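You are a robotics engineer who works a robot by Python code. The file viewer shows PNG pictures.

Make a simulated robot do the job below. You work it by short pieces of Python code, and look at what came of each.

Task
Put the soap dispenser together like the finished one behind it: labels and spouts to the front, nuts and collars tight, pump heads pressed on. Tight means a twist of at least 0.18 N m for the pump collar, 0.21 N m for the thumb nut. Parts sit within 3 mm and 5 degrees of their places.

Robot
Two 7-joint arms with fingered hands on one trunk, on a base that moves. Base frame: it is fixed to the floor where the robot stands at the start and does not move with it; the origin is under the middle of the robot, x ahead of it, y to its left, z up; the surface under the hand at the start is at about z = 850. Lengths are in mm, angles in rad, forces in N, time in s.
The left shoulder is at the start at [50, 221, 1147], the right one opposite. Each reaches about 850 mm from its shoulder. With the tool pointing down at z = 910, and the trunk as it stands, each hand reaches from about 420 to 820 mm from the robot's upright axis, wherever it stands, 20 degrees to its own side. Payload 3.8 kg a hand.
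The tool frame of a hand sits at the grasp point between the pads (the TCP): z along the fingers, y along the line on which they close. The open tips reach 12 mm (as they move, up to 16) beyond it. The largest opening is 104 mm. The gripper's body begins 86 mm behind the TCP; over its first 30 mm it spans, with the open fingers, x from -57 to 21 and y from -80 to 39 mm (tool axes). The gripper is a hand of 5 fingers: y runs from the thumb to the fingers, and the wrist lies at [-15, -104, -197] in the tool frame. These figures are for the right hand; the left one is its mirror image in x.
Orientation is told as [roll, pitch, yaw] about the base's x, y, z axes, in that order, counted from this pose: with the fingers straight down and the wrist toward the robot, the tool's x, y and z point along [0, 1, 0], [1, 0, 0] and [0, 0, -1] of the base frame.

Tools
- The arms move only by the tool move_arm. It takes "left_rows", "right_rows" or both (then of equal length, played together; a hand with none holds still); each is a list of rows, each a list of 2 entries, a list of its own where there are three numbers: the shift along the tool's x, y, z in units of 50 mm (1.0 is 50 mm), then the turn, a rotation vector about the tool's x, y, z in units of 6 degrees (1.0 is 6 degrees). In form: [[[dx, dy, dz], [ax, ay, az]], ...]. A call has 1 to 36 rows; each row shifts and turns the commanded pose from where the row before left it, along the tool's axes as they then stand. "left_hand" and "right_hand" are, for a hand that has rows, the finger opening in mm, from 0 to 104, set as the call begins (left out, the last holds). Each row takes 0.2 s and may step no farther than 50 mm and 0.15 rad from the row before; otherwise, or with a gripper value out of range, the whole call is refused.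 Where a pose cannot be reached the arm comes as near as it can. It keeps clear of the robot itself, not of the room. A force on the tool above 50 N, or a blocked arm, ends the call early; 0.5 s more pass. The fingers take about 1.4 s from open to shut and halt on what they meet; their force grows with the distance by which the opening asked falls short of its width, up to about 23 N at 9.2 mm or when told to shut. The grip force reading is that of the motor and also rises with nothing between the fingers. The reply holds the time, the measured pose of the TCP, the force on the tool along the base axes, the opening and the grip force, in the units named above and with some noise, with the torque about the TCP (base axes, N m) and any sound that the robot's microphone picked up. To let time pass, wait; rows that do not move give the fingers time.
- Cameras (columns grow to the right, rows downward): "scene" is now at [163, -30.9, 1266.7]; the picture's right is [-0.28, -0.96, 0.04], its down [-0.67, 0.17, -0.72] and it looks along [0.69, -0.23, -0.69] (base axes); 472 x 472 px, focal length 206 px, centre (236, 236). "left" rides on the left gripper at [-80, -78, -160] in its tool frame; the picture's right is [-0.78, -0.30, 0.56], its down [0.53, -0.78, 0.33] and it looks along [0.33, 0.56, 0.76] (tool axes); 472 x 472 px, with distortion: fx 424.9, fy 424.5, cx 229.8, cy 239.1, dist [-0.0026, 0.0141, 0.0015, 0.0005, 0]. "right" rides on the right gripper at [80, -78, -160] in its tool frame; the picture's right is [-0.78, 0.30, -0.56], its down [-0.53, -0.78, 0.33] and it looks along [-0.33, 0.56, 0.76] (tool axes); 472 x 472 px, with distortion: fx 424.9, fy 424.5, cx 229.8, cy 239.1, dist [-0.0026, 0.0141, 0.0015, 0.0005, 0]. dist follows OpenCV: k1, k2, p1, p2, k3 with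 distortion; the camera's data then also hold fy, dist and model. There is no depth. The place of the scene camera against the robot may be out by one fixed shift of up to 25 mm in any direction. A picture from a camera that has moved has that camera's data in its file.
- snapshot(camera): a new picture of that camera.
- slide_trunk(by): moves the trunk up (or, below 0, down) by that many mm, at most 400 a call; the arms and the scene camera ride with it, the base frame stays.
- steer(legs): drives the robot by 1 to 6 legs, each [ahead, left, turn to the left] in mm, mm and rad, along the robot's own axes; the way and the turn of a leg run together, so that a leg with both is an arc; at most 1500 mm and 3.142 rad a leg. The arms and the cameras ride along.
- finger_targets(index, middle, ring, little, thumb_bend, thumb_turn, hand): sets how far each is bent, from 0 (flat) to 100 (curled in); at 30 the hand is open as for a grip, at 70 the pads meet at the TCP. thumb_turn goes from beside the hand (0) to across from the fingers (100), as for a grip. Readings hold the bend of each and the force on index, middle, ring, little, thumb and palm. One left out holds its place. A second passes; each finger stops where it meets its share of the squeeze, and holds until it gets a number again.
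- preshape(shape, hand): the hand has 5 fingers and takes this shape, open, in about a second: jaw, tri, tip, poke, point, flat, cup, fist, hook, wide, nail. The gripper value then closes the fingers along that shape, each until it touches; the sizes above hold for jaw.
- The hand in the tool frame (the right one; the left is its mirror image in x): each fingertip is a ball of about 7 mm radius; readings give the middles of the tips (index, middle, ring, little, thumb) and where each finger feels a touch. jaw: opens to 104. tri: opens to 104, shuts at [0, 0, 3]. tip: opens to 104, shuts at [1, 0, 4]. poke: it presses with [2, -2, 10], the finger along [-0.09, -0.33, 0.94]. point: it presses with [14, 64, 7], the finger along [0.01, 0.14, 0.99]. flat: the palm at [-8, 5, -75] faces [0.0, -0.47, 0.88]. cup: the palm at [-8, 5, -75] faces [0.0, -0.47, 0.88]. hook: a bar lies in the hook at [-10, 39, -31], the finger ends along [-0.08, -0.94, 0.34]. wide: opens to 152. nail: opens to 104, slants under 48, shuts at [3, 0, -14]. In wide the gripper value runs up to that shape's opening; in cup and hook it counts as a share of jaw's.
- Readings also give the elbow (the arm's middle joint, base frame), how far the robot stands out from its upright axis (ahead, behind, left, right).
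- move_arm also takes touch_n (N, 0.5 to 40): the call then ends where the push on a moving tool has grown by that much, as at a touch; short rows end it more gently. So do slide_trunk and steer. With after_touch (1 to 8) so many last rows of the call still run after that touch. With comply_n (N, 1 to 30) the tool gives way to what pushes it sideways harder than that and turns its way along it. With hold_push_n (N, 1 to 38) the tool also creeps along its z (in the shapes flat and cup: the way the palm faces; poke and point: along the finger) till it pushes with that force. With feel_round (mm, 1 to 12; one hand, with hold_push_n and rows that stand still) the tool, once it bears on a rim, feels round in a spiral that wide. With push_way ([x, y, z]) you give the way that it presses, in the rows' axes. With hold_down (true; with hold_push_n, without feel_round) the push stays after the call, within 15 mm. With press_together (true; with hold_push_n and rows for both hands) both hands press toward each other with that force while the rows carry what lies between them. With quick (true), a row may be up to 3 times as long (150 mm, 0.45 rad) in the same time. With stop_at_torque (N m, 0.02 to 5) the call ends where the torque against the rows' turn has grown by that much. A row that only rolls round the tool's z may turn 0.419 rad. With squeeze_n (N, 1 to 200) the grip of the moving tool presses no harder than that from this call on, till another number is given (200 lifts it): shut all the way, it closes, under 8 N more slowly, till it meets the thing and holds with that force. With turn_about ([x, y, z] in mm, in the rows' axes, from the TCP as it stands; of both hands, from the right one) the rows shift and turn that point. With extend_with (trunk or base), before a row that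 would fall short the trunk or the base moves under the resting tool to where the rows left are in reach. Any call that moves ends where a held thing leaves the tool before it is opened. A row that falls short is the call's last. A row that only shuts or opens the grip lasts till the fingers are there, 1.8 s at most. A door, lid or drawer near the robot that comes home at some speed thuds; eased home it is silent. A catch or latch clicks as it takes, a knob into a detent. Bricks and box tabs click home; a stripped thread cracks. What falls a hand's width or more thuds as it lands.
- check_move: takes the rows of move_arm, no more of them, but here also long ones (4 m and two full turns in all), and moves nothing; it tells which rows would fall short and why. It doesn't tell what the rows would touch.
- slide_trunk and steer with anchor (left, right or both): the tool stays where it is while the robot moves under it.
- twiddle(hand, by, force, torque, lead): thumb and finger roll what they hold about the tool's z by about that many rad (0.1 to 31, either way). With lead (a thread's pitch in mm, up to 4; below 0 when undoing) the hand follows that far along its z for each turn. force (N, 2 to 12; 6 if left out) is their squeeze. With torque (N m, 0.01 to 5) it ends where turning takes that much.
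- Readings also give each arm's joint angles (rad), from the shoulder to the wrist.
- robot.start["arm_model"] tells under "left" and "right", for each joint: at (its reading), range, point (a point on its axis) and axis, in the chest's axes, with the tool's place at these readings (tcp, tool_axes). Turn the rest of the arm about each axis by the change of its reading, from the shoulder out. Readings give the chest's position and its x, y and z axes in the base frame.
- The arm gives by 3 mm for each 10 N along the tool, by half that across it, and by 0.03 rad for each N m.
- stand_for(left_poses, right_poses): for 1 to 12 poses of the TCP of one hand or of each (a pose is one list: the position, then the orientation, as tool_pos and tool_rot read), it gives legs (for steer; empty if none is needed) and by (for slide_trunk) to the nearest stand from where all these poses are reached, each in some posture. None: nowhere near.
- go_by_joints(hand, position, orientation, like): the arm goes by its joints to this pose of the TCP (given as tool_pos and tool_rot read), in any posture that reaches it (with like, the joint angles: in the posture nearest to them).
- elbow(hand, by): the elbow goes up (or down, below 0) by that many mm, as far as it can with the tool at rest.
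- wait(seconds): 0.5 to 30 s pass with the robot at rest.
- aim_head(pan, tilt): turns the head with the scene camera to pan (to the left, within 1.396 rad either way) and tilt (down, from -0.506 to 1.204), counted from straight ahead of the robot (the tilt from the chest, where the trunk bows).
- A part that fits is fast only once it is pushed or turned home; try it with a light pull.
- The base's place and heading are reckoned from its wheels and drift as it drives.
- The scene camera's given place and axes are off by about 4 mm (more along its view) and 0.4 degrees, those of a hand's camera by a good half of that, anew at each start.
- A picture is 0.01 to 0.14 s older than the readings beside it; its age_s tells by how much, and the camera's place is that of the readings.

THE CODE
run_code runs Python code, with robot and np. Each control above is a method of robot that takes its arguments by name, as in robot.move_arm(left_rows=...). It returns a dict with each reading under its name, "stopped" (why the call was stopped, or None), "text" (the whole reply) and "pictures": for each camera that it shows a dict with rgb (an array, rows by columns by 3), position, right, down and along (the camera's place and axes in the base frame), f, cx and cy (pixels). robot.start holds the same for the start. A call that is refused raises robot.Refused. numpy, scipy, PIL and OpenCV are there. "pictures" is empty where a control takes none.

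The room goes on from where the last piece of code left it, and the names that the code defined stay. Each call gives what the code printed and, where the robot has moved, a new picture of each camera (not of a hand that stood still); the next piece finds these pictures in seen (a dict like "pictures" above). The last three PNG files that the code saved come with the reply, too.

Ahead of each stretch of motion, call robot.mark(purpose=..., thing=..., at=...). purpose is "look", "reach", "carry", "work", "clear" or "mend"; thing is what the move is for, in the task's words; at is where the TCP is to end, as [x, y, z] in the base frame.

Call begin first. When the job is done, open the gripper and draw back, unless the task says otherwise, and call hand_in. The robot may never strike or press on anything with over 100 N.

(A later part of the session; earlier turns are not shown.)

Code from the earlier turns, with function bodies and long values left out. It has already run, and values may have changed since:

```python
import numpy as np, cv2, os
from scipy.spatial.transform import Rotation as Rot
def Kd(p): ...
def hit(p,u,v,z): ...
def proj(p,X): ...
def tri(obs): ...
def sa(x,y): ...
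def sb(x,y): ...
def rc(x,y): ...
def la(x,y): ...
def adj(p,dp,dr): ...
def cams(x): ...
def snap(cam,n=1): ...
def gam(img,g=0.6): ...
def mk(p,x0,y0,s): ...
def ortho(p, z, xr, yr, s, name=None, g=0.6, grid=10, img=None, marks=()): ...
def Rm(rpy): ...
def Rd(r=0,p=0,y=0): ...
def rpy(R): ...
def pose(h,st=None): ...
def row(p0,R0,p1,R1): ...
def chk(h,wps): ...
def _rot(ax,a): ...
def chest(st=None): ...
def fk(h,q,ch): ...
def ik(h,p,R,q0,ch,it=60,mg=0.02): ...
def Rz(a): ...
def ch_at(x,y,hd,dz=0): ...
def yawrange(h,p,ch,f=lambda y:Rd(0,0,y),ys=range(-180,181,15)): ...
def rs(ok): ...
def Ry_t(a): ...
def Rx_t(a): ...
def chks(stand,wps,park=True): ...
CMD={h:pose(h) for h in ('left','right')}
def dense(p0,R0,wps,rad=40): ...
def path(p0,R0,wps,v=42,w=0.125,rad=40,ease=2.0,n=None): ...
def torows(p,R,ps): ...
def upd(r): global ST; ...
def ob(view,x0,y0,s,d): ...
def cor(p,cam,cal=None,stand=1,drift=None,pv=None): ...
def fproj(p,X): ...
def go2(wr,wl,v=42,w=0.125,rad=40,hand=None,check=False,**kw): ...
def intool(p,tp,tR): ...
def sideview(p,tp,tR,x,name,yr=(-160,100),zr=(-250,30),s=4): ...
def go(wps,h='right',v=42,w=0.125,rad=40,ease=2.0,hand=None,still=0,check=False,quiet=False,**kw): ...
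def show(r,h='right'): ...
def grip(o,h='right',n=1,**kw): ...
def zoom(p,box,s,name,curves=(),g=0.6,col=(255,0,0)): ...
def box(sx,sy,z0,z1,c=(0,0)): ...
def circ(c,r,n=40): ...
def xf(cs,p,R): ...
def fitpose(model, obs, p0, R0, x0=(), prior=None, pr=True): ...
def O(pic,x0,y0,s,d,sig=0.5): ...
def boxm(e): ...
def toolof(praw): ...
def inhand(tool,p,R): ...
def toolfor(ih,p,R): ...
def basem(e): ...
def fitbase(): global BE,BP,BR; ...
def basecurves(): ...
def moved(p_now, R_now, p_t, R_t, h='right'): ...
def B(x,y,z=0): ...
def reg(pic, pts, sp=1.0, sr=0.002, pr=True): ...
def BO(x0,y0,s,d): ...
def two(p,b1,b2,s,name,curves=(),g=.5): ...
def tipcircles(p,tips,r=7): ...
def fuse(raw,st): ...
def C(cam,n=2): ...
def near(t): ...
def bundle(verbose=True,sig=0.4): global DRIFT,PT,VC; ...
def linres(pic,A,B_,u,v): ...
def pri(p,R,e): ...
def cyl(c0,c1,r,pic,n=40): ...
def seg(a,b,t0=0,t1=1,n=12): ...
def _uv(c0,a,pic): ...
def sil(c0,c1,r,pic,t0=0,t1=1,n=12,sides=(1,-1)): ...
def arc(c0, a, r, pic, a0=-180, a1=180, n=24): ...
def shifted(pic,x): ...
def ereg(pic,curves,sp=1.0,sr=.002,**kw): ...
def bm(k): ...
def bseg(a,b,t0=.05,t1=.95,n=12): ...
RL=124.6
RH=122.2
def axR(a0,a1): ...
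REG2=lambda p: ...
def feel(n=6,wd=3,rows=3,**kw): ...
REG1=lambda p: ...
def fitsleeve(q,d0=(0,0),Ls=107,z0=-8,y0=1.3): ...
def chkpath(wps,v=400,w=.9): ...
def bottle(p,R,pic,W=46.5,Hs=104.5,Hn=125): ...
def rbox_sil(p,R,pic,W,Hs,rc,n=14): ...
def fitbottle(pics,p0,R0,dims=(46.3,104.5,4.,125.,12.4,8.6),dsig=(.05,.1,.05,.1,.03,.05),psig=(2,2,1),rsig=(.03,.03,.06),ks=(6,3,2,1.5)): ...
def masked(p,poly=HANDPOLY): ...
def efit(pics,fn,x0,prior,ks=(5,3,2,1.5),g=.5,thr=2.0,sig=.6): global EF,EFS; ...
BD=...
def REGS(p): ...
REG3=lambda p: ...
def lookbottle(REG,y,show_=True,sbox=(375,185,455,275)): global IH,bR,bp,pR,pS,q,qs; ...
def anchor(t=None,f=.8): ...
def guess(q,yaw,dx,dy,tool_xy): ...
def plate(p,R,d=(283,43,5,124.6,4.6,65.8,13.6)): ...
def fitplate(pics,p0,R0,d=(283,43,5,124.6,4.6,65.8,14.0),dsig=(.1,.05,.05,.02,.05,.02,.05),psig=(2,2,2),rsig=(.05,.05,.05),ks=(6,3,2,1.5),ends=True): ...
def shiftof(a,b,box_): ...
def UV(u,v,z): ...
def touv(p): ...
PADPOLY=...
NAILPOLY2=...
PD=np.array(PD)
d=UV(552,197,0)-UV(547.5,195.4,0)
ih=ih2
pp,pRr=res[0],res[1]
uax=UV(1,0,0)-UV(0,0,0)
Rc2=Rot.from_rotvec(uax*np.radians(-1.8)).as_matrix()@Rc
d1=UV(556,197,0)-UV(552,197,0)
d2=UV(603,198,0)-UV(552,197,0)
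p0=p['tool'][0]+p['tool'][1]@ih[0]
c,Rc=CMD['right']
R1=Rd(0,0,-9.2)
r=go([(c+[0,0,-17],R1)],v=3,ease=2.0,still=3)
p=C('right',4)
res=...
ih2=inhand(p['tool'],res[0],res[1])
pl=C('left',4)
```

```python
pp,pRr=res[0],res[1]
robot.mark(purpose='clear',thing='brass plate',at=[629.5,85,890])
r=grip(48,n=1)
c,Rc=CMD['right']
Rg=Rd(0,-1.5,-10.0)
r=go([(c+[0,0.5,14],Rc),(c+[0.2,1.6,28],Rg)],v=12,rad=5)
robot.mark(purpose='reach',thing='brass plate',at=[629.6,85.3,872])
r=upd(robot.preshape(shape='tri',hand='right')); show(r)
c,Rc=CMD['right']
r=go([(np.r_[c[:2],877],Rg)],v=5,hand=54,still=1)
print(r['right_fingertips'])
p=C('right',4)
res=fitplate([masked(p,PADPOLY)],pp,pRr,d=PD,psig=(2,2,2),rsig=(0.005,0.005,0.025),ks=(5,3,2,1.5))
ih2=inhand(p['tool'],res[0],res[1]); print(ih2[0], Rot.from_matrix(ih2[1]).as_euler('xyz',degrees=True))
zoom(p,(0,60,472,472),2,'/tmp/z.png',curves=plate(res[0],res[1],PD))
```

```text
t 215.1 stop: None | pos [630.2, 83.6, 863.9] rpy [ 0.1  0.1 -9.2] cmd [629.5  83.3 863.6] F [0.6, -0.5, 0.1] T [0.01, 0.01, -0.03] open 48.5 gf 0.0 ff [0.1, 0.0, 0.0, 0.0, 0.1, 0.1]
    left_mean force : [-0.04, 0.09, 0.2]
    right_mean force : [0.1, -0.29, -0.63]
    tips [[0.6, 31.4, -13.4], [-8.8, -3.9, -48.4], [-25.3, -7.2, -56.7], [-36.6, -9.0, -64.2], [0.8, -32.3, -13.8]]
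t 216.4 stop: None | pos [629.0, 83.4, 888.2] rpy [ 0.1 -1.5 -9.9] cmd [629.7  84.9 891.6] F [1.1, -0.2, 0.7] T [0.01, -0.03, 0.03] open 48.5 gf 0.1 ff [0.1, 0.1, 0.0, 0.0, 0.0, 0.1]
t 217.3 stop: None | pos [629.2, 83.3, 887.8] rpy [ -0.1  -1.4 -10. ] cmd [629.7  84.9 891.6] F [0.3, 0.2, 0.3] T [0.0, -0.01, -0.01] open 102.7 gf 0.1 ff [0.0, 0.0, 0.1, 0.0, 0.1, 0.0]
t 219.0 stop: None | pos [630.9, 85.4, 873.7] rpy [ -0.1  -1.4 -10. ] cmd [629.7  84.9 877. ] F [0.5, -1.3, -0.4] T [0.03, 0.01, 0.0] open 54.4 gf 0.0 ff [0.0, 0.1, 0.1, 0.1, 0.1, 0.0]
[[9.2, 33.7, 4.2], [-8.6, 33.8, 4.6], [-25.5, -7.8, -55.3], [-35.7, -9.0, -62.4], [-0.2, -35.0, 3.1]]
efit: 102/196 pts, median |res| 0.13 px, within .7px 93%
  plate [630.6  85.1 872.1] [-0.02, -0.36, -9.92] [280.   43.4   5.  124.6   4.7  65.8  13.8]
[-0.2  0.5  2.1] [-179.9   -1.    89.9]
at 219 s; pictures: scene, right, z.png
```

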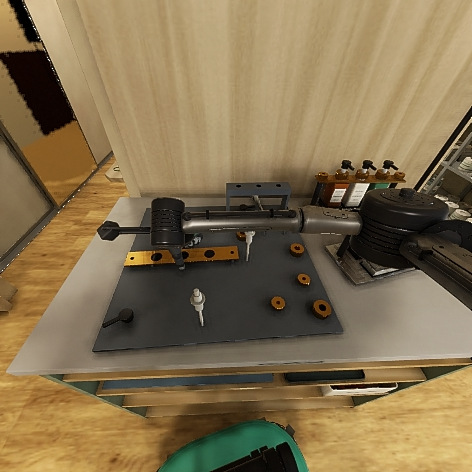

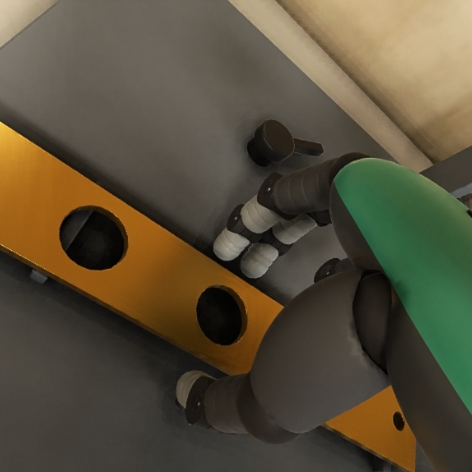

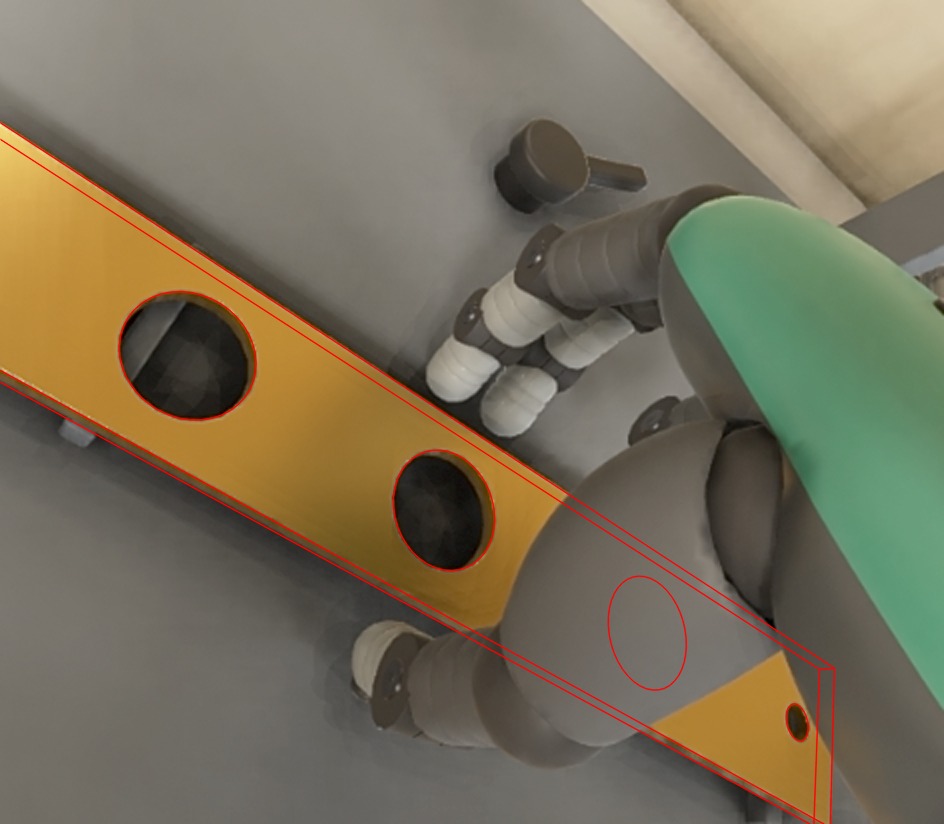

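```python
pp,pRr=res[0],res[1]
c,Rc=CMD['right']
r=go([(c+[0,0,-2.6],Rc)],v=1.5,still=1)
r=grip(0,n=1,squeeze_n=10)
r=grip(0,n=2) if r['right_grasp_force']<8.5 else r
p=C('right',4)
res=fitplate([masked(p,PADPOLY)],pp,pRr,d=PD,psig=(2,2,2),rsig=(0.01,0.02,0.025),ks=(5,3,2,1.5))
ih2=inhand(p['tool'],res[0],res[1]); print(ih2[0], Rot.from_matrix(ih2[1]).as_euler('xyz',degrees=True))
zoom(p,(160,210,340,410),5,'/tmp/z.png',curves=plate(res[0],res[1],PD))
```

```text
t 220.2 stop: None | pos [628.0, 85.1, 871.7] rpy [ -0.1  -1.5 -10. ] cmd [629.7  84.9 874.4] F [0.3, 0.1, -0.7] T [0.03, 0.05, 0.06] open 54.4 gf 0.0 ff [0.0, 0.0, 0.0, 0.0, 0.0, 0.1]
t 221.7 stop: None | pos [630.5, 85.2, 870.7] rpy [-0.2 -1.5 -9.9] cmd [629.7  84.9 874.4] F [0.2, -0.2, -0.6] T [-0.05, -0.04, 0.02] open 39.7 gf 10.4 ff [4.7, 5.4, 0.0, 0.0, 9.1, 0.0]
    left_mean force : [-0.1, -0.04, -0.1]
    right_mean force : [0.72, -0.02, 0.11]
    right_touch : [[9.0, 22.0, 3.3], [-8.5, 22.6, 3.9], None, None, [0.0, -22.7, 3.3]]
    tips [[9.3, 27.1, 4.1], [-8.8, 26.6, 4.0], [-25.2, -6.5, -61.3], [-36.4, -7.7, -67.5], [0.1, -26.5, 2.6]]
efit: 94/196 pts, median |res| 0.16 px, within .7px 95%
  plate [629.8  85.7 872.4] [-0.16, -0.67, -9.78] [280.   43.4   5.  124.6   4.7  65.8  13.8]
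[-0.  -0.3 -1.3] [-180.    -0.8   89.9]
at 222 s; pictures: scene, right, z.png
```

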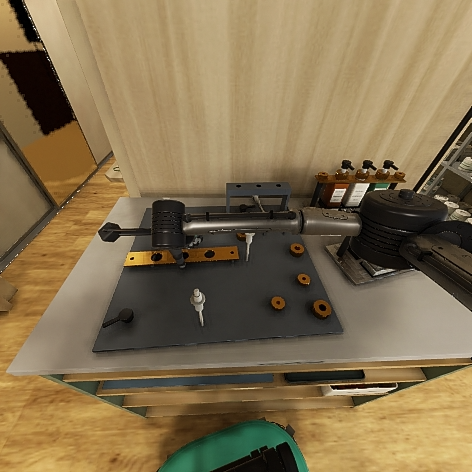

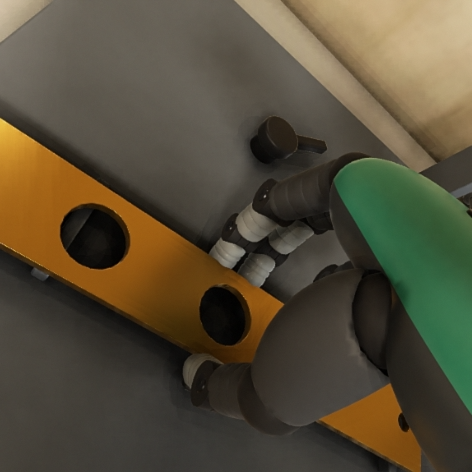

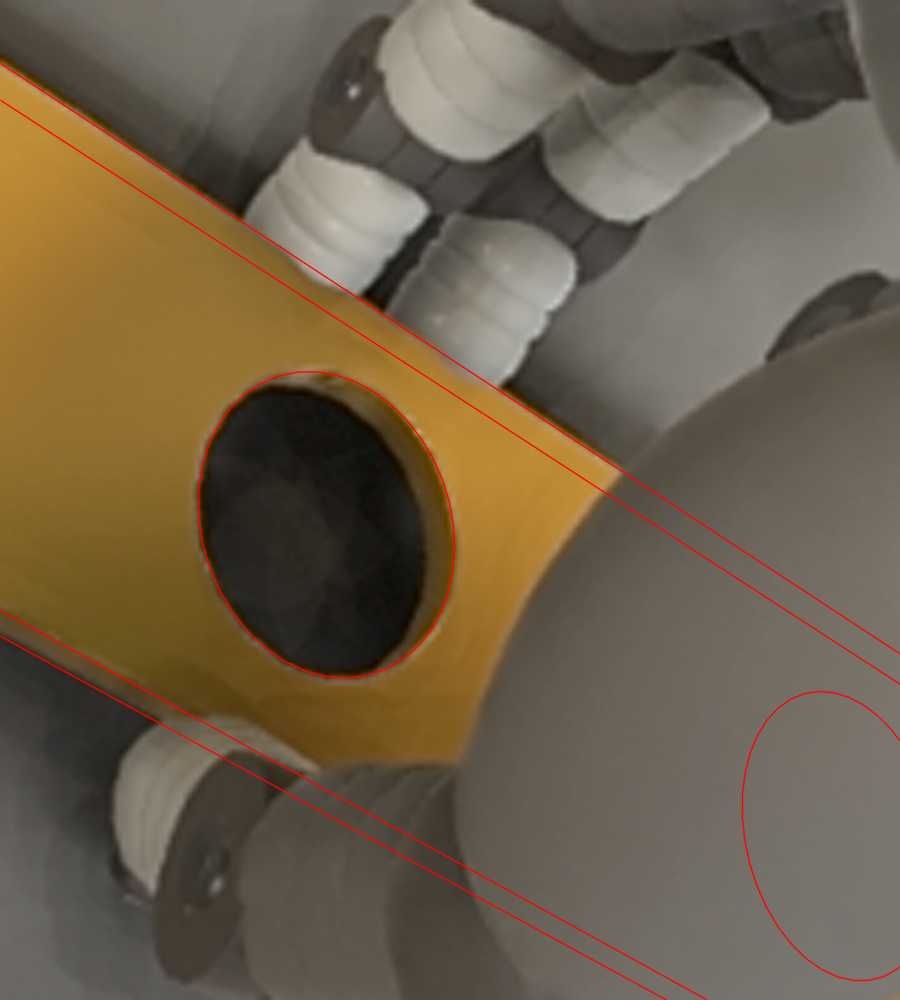

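```python
pp,pRr=res[0],res[1]; ih=ih2
print(touv(pp))
robot.mark(purpose='carry',thing='brass plate',at=[537,-447,1005])
c,Rc=CMD['right']
dv=UV(0,3,0)-UV(0,0,0)
r=go([(c+dv+[0,0,14],Rc)],v=3,ease=3,still=3)
print(r['right_fingertips'])
p=C('right',4)
p0=p['tool'][0]+p['tool'][1]@ih[0]
res=fitplate([masked(p,PADPOLY)],p0,pRr,d=PD,psig=(2,2,2),rsig=(0.03,0.05,0.025),ks=(5,3,2,1.5))
ih2=inhand(p['tool'],res[0],res[1]); print(ih2[0], Rot.from_matrix(ih2[1]).as_euler('xyz',degrees=True))
zoom(p,(0,60,472,472),2,'/tmp/z.png',curves=plate(res[0],res[1],PD))
pl=C('left',4); zoom(pl,(110,20,290,230),4,'/tmp/z2.png',curves=plate(res[0],res[1],PD))
```

```text
[603.7 199.  872.4]
t 224.1 stop: None | pos [630.9, 89.0, 884.7] rpy [ -0.1  -1.4 -10. ] cmd [630.2  87.8 888.4] F [0.2, -0.6, -5.3] T [0.01, 0.0, 0.01] open 38.8 gf 9.6 ff [4.5, 4.7, 0.0, 0.1, 9.2, 0.0]
    left_mean force : [0.26, -0.24, -0.22]
    right_mean force : [-0.19, -0.47, -4.15]
    right_touch : [[8.7, 21.8, 3.8], [-9.1, 22.1, 3.7], None, None, [0.3, -21.8, 3.4]]
[[9.3, 27.1, 4.1], [-8.8, 26.6, 4.0], [-25.3, -3.3, -66.1], [-36.6, -5.8, -69.8], [0.1, -26.5, 2.6]]
efit: 92/196 pts, median |res| 0.21 px, within .7px 87%
  plate [630.5  89.3 885.4] [0.08, -1.39, -10.34] [280.   43.4   5.  124.6   4.7  65.8  13.8]
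[ 0.  -0.5 -0.6] [-179.9    0.    90.4]
at 224 s; pictures: scene, right, z.png, z2.png
```

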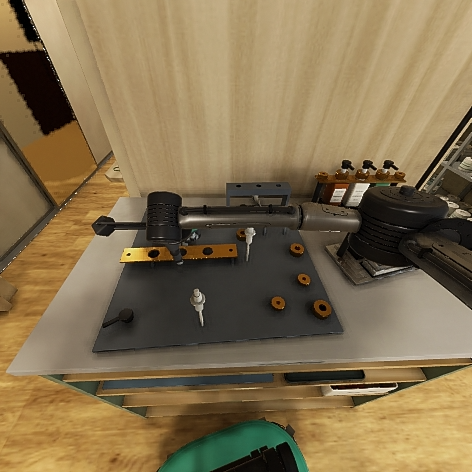

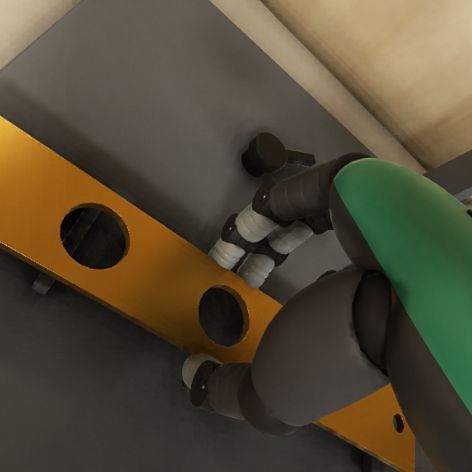

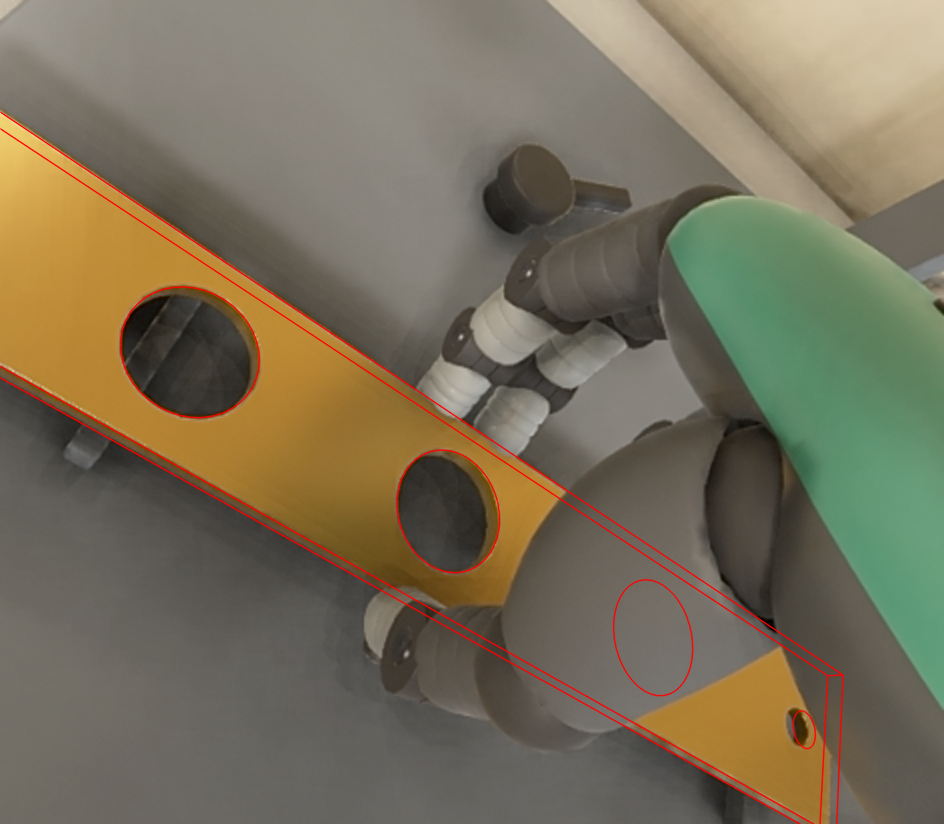

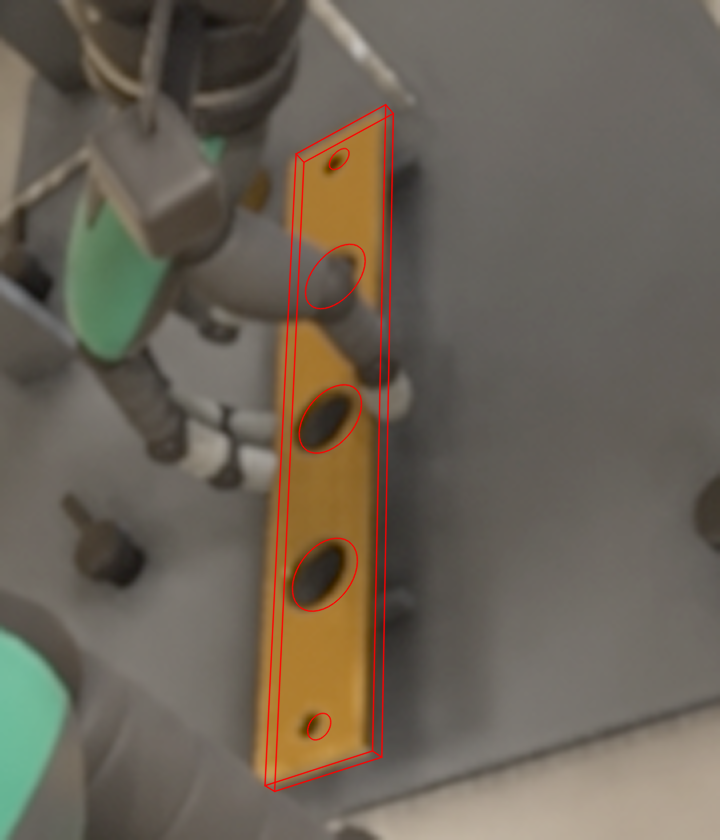

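```python
pp,pRr=res[0],res[1]; ih=ih2
c,Rc=CMD['right']
Rp=Rd(0,0,0)
wps=[(c+[1,9,60],Rc,20),(np.array([622,100,1020.]),Rd(0,-1,-9),35),(np.array([520,70,1026.]),Rd(0,0,-1),50),(np.array([524,-260,1026.]),Rp,60),(np.array([537,-440,1020.]),Rp,12),(np.array([537,-446.5,1007.]),Rp)]
ok=go(wps,v=30,ease=4,check=True)
ps=path(c,Rc,wps,30,.125,40,4); P=np.array([q[0] for q in ps]); print(len(ps)); print(np.round(P)); print(np.round(np.linalg.norm(np.diff(P,2,axis=0),axis=1),1))
```

```text
29 rows: every row is in reach
29
[[ 630.   88.  892.]
 [ 630.   90.  903.]
 [ 631.   93.  921.]
 [ 631.   96.  947.]
 [ 628.   98.  976.]
 [ 620.   98. 1005.]
 [ 597.   93. 1021.]
 [ 569.   84. 1023.]
 [ 543.   72. 1025.]
 [ 525.   48. 1026.]
 [ 521.   19. 1026.]
 [ 521.  -10. 1026.]
 [ 521.  -40. 1026.]
 [ 522.  -69. 1026.]
 [ 522.  -99. 1026.]
 [ 522. -128. 1026.]
 [ 523. -158. 1026.]
 [ 523. -187. 1026.]
 [ 524. -217. 1026.]
 [ 524. -247. 1026.]
 [ 526. -276. 1025.]
 [ 527. -306. 1024.]
 [ 529. -335. 1024.]
 [ 532. -364. 1023.]
 [ 534. -394. 1022.]
 [ 536. -420. 1021.]
 [ 537. -438. 1018.]
 [ 537. -445. 1010.]
 [ 537. -446. 1007.]]
[ 7.4  7.4  4.8  4.7 20.7 15.   4.9 14.  14.1  5.   0.   0.   0.   0.   0.   0.   0.1  0.5  0.5  0.5  0.4  0.1  0.   3.7  7.7 12.7  7.2]
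at 224 s; pictures: scene
```

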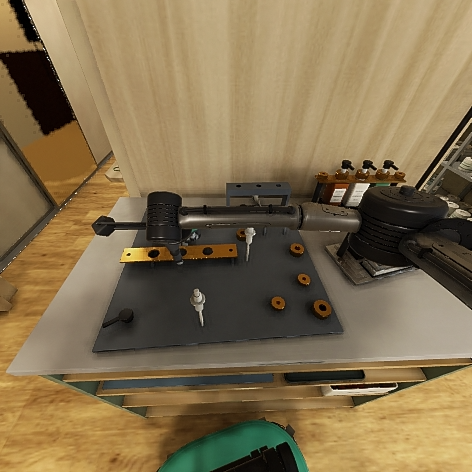

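```python
wps[-1]=(np.array([537,-446.5,1009.]),Rp)
r=go(wps,v=26,ease=4,still=1)
print(r['right_fingertips'])
p=C('right',4)
p0=p['tool'][0]+p['tool'][1]@ih[0]; R0=p['tool'][1]@ih[1]
print(p0)
zoom(p,(0,0,472,472),2,'/tmp/z.png',curves=plate(p0,R0,PD)+basecurves())
```

```text
t 231.6 stop: None | pos [537.0, -445.0, 1004.9] rpy [ 0.2 -0.1  0.1] cmd [ 537.  -446.5 1009. ] F [0.2, 0.4, -4.9] T [-0.01, -0.02, -0.01] open 38.8 gf 10.5 ff [4.5, 4.7, 0.0, 0.0, 9.1, 0.1]
    right_touch : [[10.2, 21.9, 4.6], [-9.5, 21.6, 4.9], None, None, [-0.1, -21.5, 3.1]]
[[9.3, 27.1, 4.1], [-8.8, 26.6, 4.0], [-25.3, -3.3, -66.1], [-36.6, -5.8, -69.8], [0.1, -26.5, 2.6]]
[ 536.6 -445.8 1006.1]
at 232 s; pictures: scene, right, z.png
```

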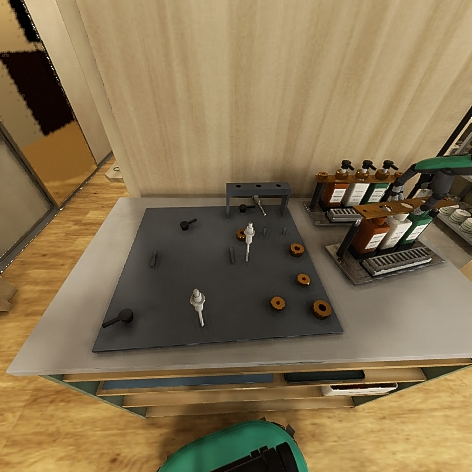

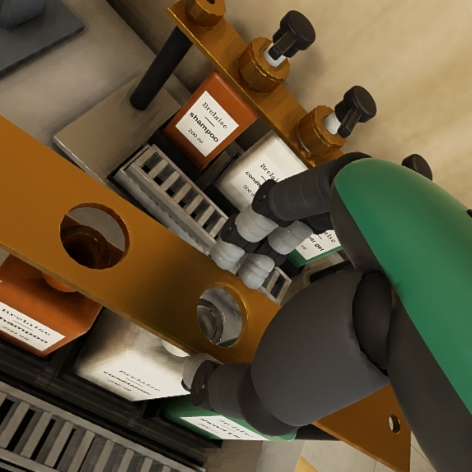

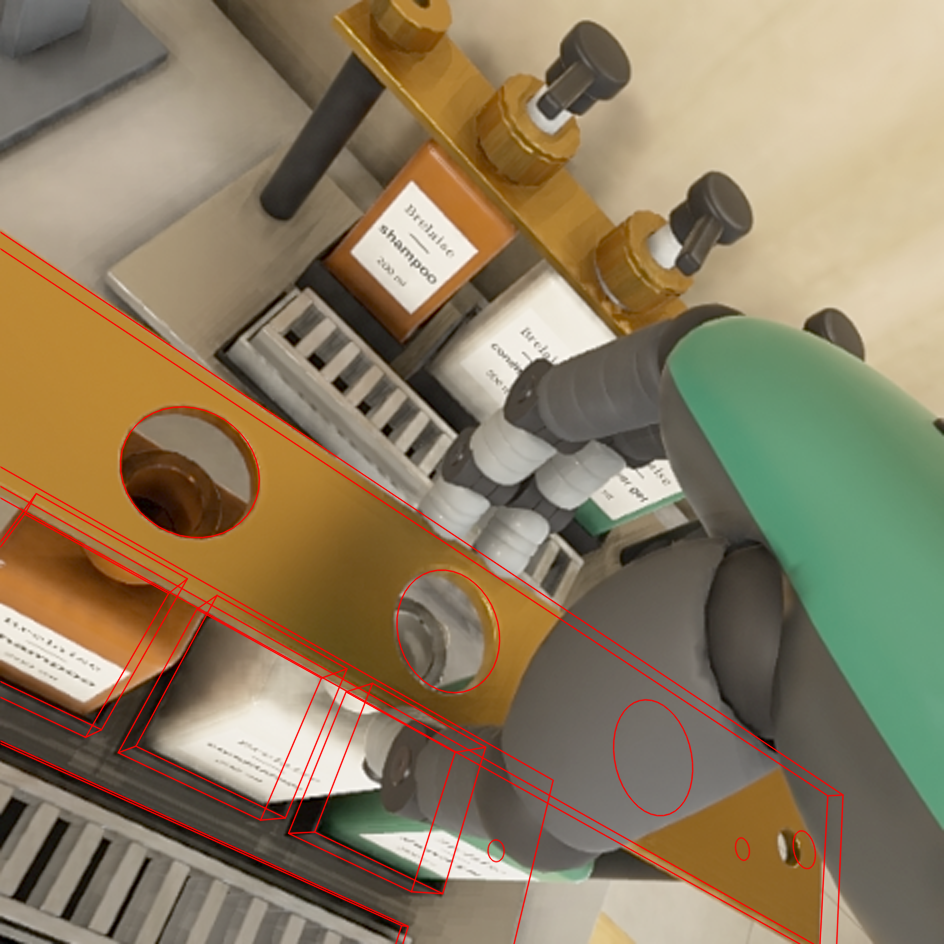

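```python
p=C('right',6); ps_=C('scene',6)
res=fitplate([masked(p,PADPOLY)],p0,R0,d=PD,psig=(2,2,2),rsig=(0.03,0.05,0.025),ks=(5,3,2,1.5))
ih2=inhand(p['tool'],res[0],res[1]); print(ih2[0], Rot.from_matrix(ih2[1]).as_euler('xyz',degrees=True))
print(BP, Rot.from_matrix(BR).as_euler('xyz',degrees=True), RL,RH,BD)
necks=[circ(B(0,y,125.7),r_) for y in (65.8,0,-65.8) for r_ in (12.8,8.4)]+[circ(B(0,y,122.2),3) for y in (124.6,-124.6)]+[circ(B(0,y,104),8.8) for y in (124.6,-124.6)]
zoom(p,(30,180,270,370),4,'/tmp/z.png',curves=plate(res[0],res[1],PD)+necks,g=0.45)
zoom(p,(30,180,270,370),4,'/tmp/z1.png',g=0.45)
zoom(ps_,(330,180,460,260),8,'/tmp/z2.png',curves=plate(res[0],res[1],PD)+necks)
```

```text
efit: 83/196 pts, median |res| 0.36 px, within .7px 77%
  plate [ 536.4 -445.6 1005.6] [-0.18, -0.81, -0.85] [280.   43.4   5.  124.6   4.7  65.8  13.8]
[ 0.3 -0.7 -0.1] [179.6   0.7  90.9]
[ 537.2 -446.8  861.1] [-0.1 -0.  -0.3] 124.6 122.2 [ 49.1 104.7   6.4 125.7  12.8   8.4]
at 232 s; pictures: z.png, z1.png, z2.png
```

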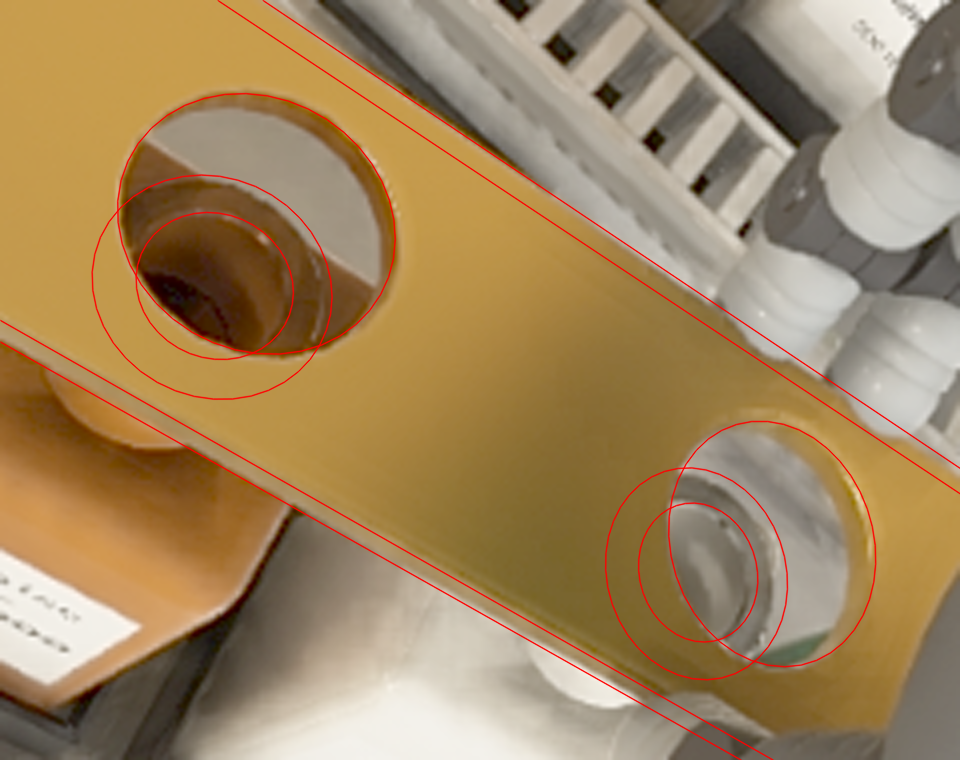

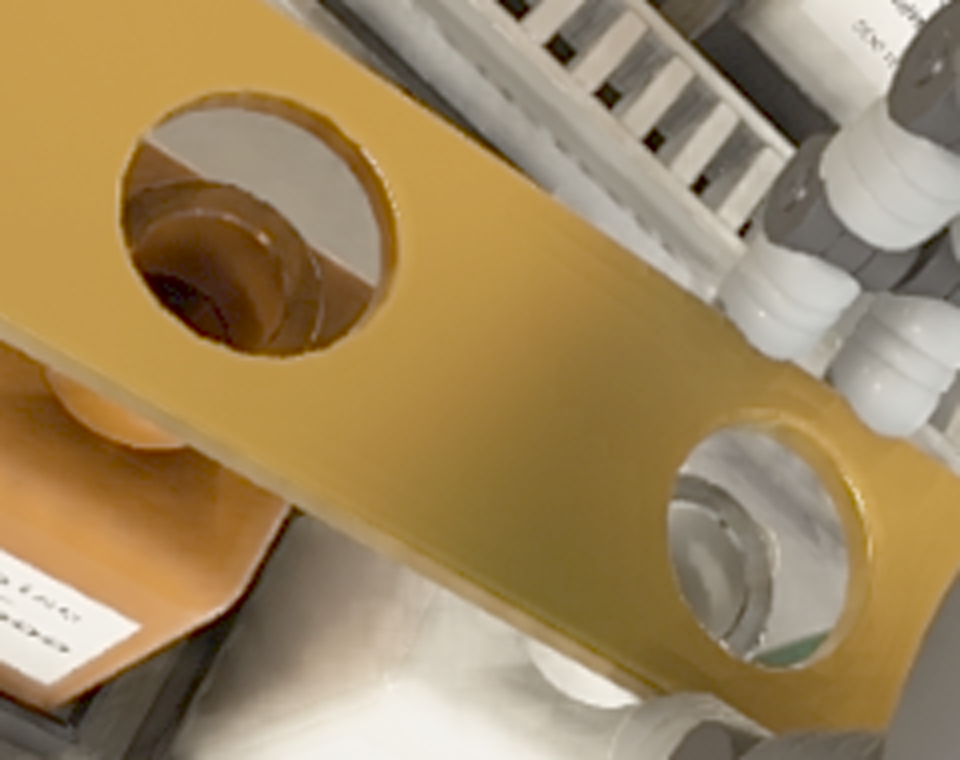

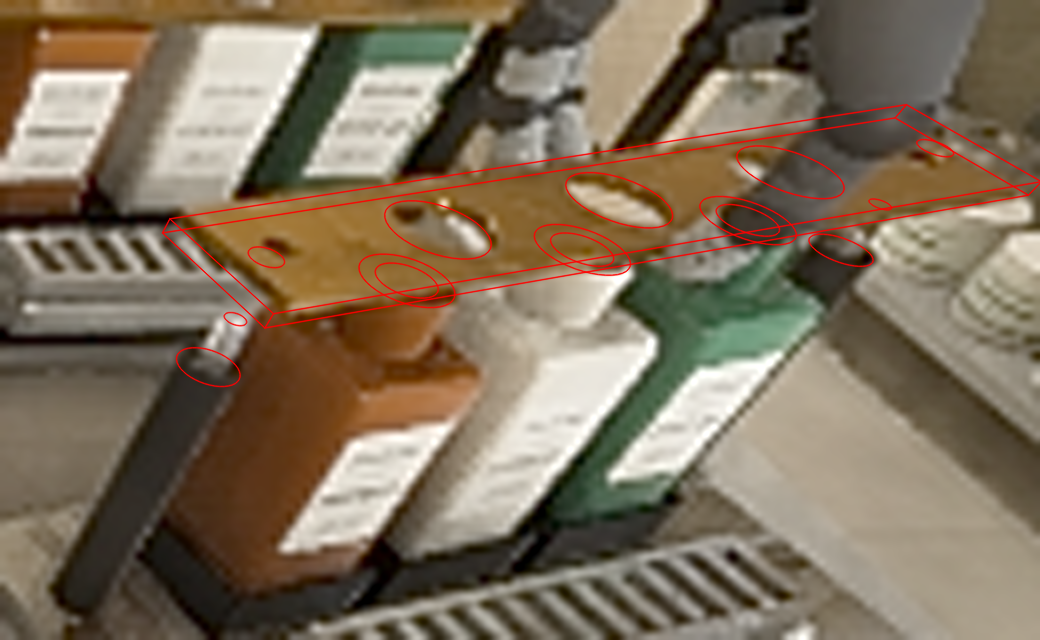

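```python
print(PADPOLY)
PADPOLY2=np.array([[205,255],[250,185],[330,150],[472,140],[472,472],[425,472],[388,380],[318,428],[280,438],[245,410],[195,408],[178,375],[190,350],[215,358],[250,358],[265,318],[283,303],[262,290],[240,282],[222,274]],np.float32)
out=[]
for tl in (0,1,2,3):
    for yw in (0,0.8):
        R00=Rot.from_euler('xz',[tl,yw],degrees=True).as_matrix()@res[1]
        out.append(fitplate([masked(p,PADPOLY2)],res[0],R00,d=PD,psig=(2,2,2),rsig=(0.03,0.05,0.025),ks=(4,3,2,1.5)))
two(p,(180,265,270,355),(360,380,430,470),6,'/tmp/z.png',curves=plate(out[4][0],out[4][1],PD))
zoom(ps_,(330,180,460,260),8,'/tmp/z2.png',curves=plate(out[4][0],out[4][1],PD)+necks)
```

```text
[[205. 255.]
 [250. 182.]
 [330. 150.]
 [472. 148.]
 [472. 472.]
 [400. 410.]
 [325. 425.]
 [300. 440.]
 [275. 440.]
 [240. 415.]
 [190. 412.]
 [178. 372.]
 [195. 350.]
 [225. 358.]
 [250. 358.]
 [262. 320.]
 [276. 295.]
 [250. 295.]
 [228. 278.]
 [208. 272.]]
efit: 82/196 pts, median |res| 0.36 px, within .7px 78%
  plate [ 536.5 -445.6 1005.6] [-0.2, -0.82, -0.87] [280.   43.4   5.  124.6   4.7  65.8  13.8]
efit: 83/196 pts, median |res| 0.35 px, within .7px 77%
  plate [ 536.5 -445.6 1005.6] [-0.21, -0.86, -0.87] [280.   43.4   5.  124.6   4.7  65.8  13.8]
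efit: 100/196 pts, median |res| 0.24 px, within .7px 89%
  plate [ 536.6 -445.6 1004.8] [1.97, 0.97, -0.02] [280.   43.4   5.  124.6   4.7  65.8  13.8]
efit: 90/196 pts, median |res| 0.26 px, within .7px 86%
  plate [ 536.6 -445.6 1004.9] [1.56, 0.56, -0.16] [280.   43.4   5.  124.6   4.7  65.8  13.8]
efit: 102/196 pts, median |res| 0.25 px, within .7px 89%
  plate [ 536.6 -445.6 1004.8] [1.97, 0.95, -0.02] [280.   43.4   5.  124.6   4.7  65.8  13.8]
efit: 102/196 pts, median |res| 0.25 px, within .7px 89%
  plate [ 536.6 -445.6 1004.8] [1.98, 0.96, -0.01] [280.   43.4   5.  124.6   4.7  65.8  13.8]
efit: 102/196 pts, median |res| 0.27 px, within .7px 88%
  plate [ 536.6 -445.6 1004.8] [1.96, 0.87, -0.03] [280.   43.4   5.  124.6   4.7  65.8  13.8]
efit: 101/196 pts, median |res| 0.25 px, within .7px 89%
  plate [ 536.6 -445.6 1004.9] [2.0, 1.03, -0.01] [280.   43.4   5.  124.6   4.7  65.8  13.8]
second crop starts at x = 540
at 232 s; pictures: z.png, z2.png
```

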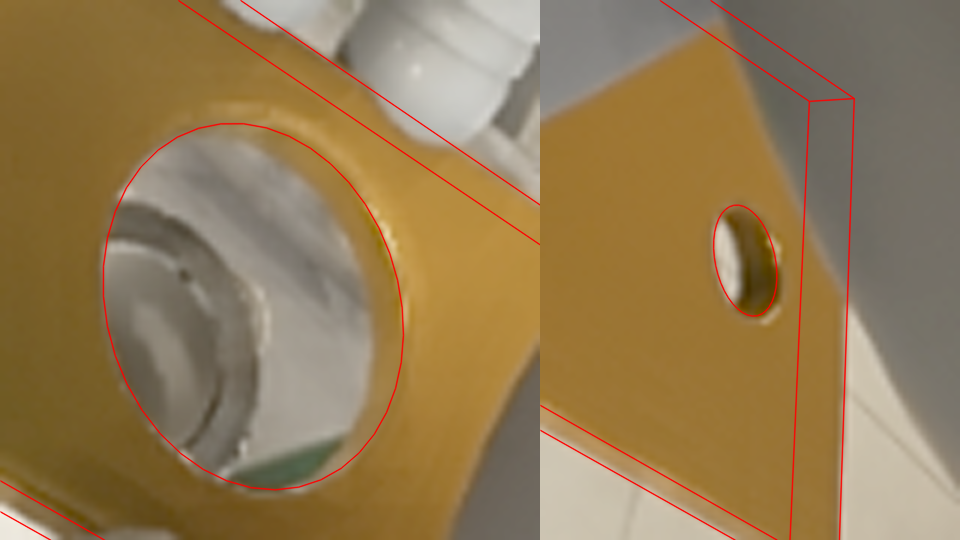

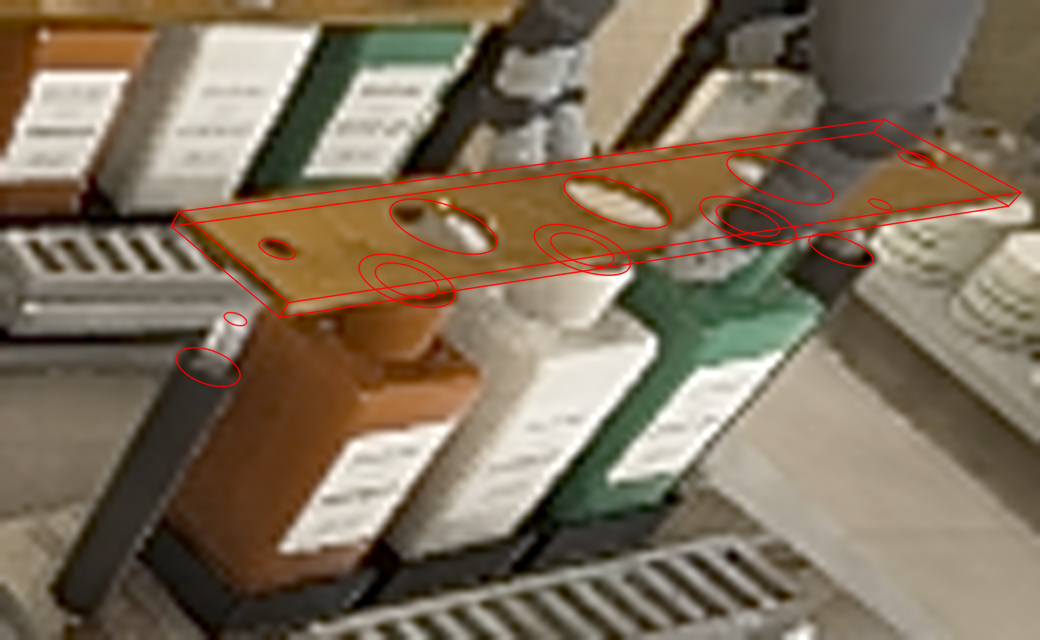

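```python
pp,pRr=out[4][0],out[4][1]
ih=inhand(p['tool'],pp,pRr); print(ih[0])
Rt=Rot.from_euler('z',-0.3,degrees=True).as_matrix()
pt=np.array([537.1,-446.3,986.8+5+3.0])
m=moved(pp,pRr,pt,Rt); print(m[0],np.degrees(rpy(m[1])) if abs(rpy(m[1])[0])<0.1 else rpy(m[1]))
r=go([m],v=3,still=1)
p=C('right',6); ps_=C('scene',4)
p0=p['tool'][0]+p['tool'][1]@ih[0]; R0=p['tool'][1]@ih[1]
res=fitplate([masked(p,PADPOLY2)],p0,R0,d=PD,psig=(2,2,2),rsig=(0.03,0.05,0.025),ks=(4,3,2,1.5))
ih2=inhand(p['tool'],res[0],res[1]); print(ih2[0], Rot.from_matrix(ih2[1]).as_euler('xyz',degrees=True))
necks=[circ(B(0,y,125.7),r_) for y in (65.8,0,-65.8) for r_ in (12.2,7.9)]+[circ(B(0,y,122.2),3) for y in (124.6,-124.6)]
zoom(p,(30,180,270,370),4,'/tmp/z.png',curves=plate(res[0],res[1],PD)+necks,g=0.45)
two(p,(180,265,270,355),(360,380,430,470),6,'/tmp/z1.png',curves=plate(res[0],res[1],PD)+necks)
zoom(ps_,(330,180,460,260),8,'/tmp/z2.png',curves=plate(res[0],res[1],PD)+necks)
```

```text
[ 0.2 -0.5  0.7]
[ 537.4 -447.1  999. ] [-2.  -0.9 -0.2]
t 233.1 stop: None | pos [536.6, -447.2, 996.5] rpy [-1.9 -0.9 -0.2] cmd [ 537.4 -447.1  999. ] F [0.5, 0.1, -4.0] T [0.01, 0.01, -0.02] open 38.8 gf 10.1 ff [4.5, 4.6, 0.0, 0.0, 9.2, 0.0]
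    right_touch : [[9.1, 21.7, 4.2], [-9.6, 21.3, 4.0], None, None, [0.4, -22.1, 2.8]]
efit: 101/196 pts, median |res| 0.26 px, within .7px 88%
  plate [ 536.1 -447.4  995.3] [0.07, 0.46, -0.26] [280.   43.4   5.  124.6   4.7  65.8  13.8]
[ 0.3 -0.6  0.5] [-177.9   -1.3   90. ]
second crop starts at x = 540
at 233 s; pictures: scene, right, z.png, z1.png, z2.png
```

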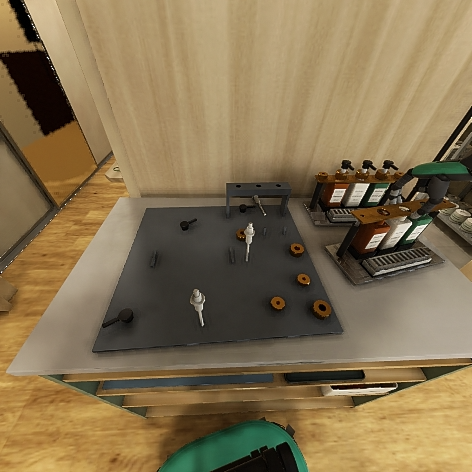

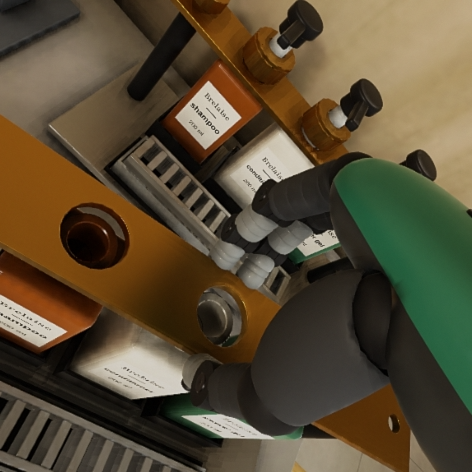

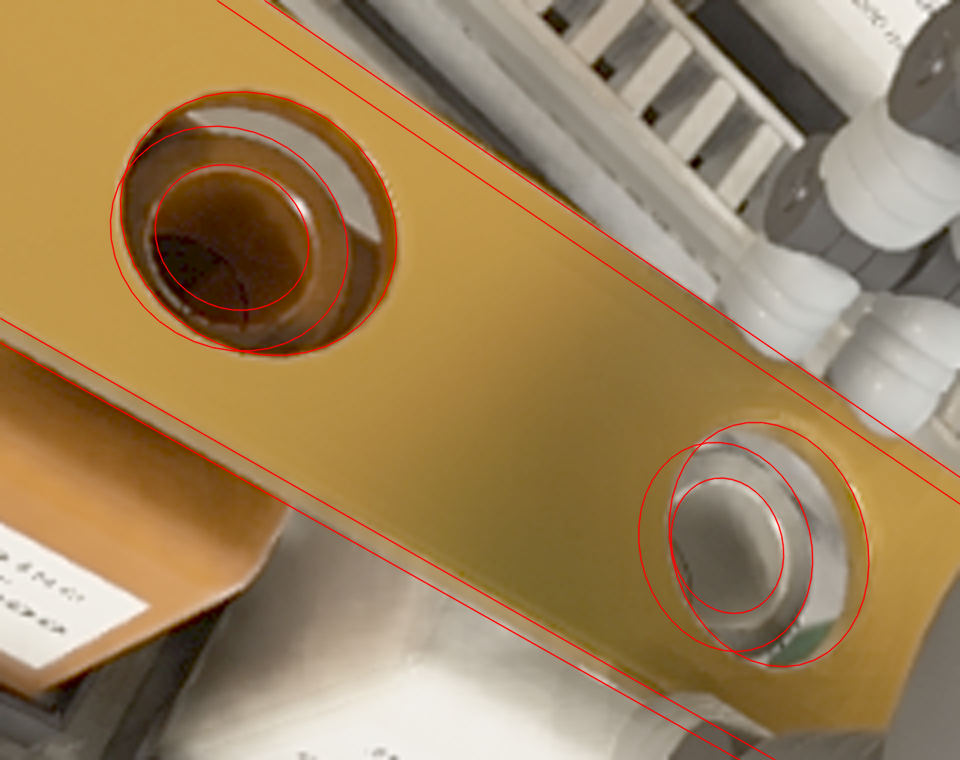

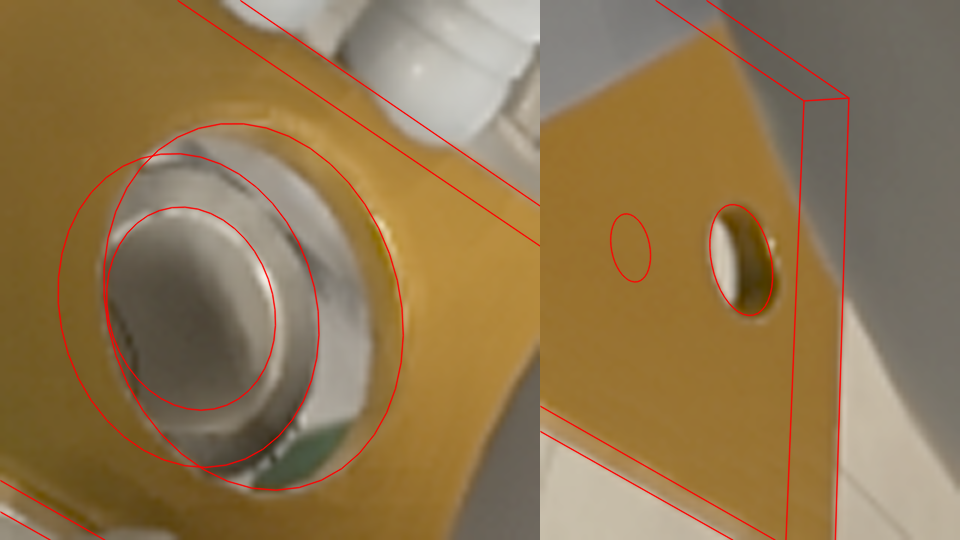

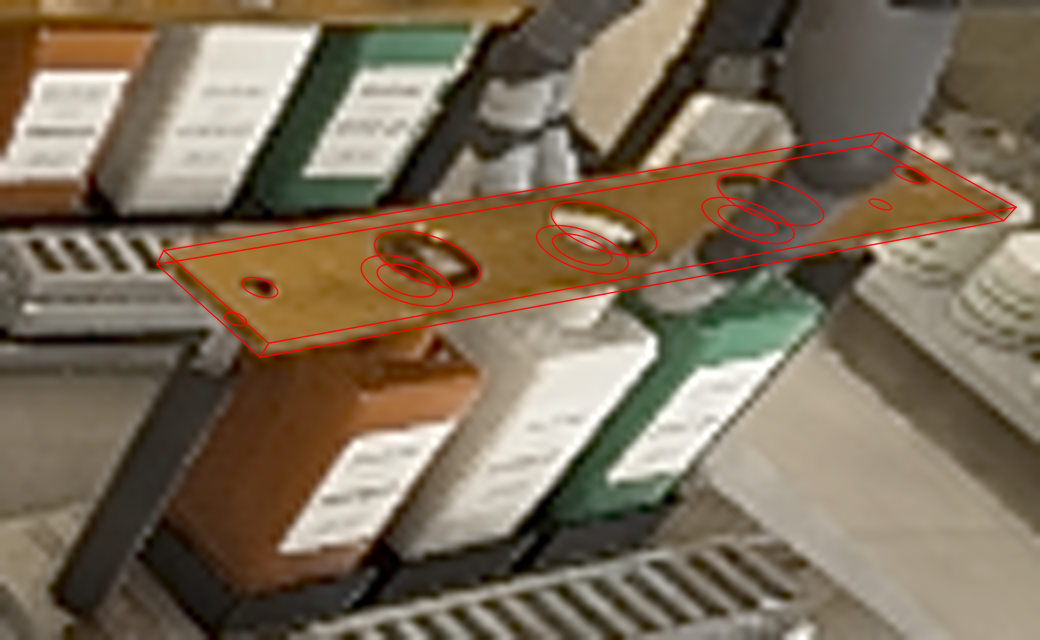

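```python
ih=ih2
c,Rc=CMD['right']
robot.mark(purpose='carry',thing='brass plate',at=[537,-447,972])
r=go([(c+[0.5,0.4,-2],Rc),(c+[0.5,0.4,-28],Rc)],v=3,rad=1,touch_n=3.5)
p=C('right',4); ps_=C('scene',4)
p0=p['tool'][0]+p['tool'][1]@ih[0]; R0=p['tool'][1]@ih[1]
res=fitplate([masked(p,PADPOLY2)],p0,R0,d=PD,psig=(2,2,2),rsig=(0.03,0.05,0.025),ks=(4,3,2,1.5))
ih2=inhand(p['tool'],res[0],res[1]); print(ih2[0], Rot.from_matrix(ih2[1]).as_euler('xyz',degrees=True))
zoom(p,(30,180,270,370),4,'/tmp/z.png',curves=plate(res[0],res[1],PD)+necks,g=0.45)
two(p,(180,265,270,355),(360,380,430,470),6,'/tmp/z1.png',curves=plate(res[0],res[1],PD)+necks)
zoom(ps_,(330,180,460,260),8,'/tmp/z2.png',curves=plate(res[0],res[1],PD)+necks)
```

```text
t 236.0 stop: stopped in row 12 (right hand): the force on the tool changed by as much as was asked; the commanded pose now lies on the row's line, as far along as the tool got | pos [537.8, -445.7, 973.1] rpy [-1.9 -0.9 -0.2] cmd [ 537.9 -446.7  973.1] F [-0.6, -1.1, -1.6] T [0.01, 0.0, 0.01] open 38.4 gf 10.1 ff [4.3, 4.7, 0.0, 0.1, 9.7, 0.1]
    right_touch : [[8.1, 22.3, 5.0], [-8.2, 21.6, 4.9], None, None, [0.2, -24.0, 3.9]]
efit: 83/196 pts, median |res| 0.26 px, within .7px 84%
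  plate [ 537.  -446.1  971.8] [-0.51, -0.25, -0.12] [280.   43.4   5.  124.6   4.7  65.8  13.8]
[-0.3 -0.9  1.4] [-178.5   -0.6   89.9]
second crop starts at x = 540
at 236 s; pictures: scene, right, z.png, z1.png, z2.png
```

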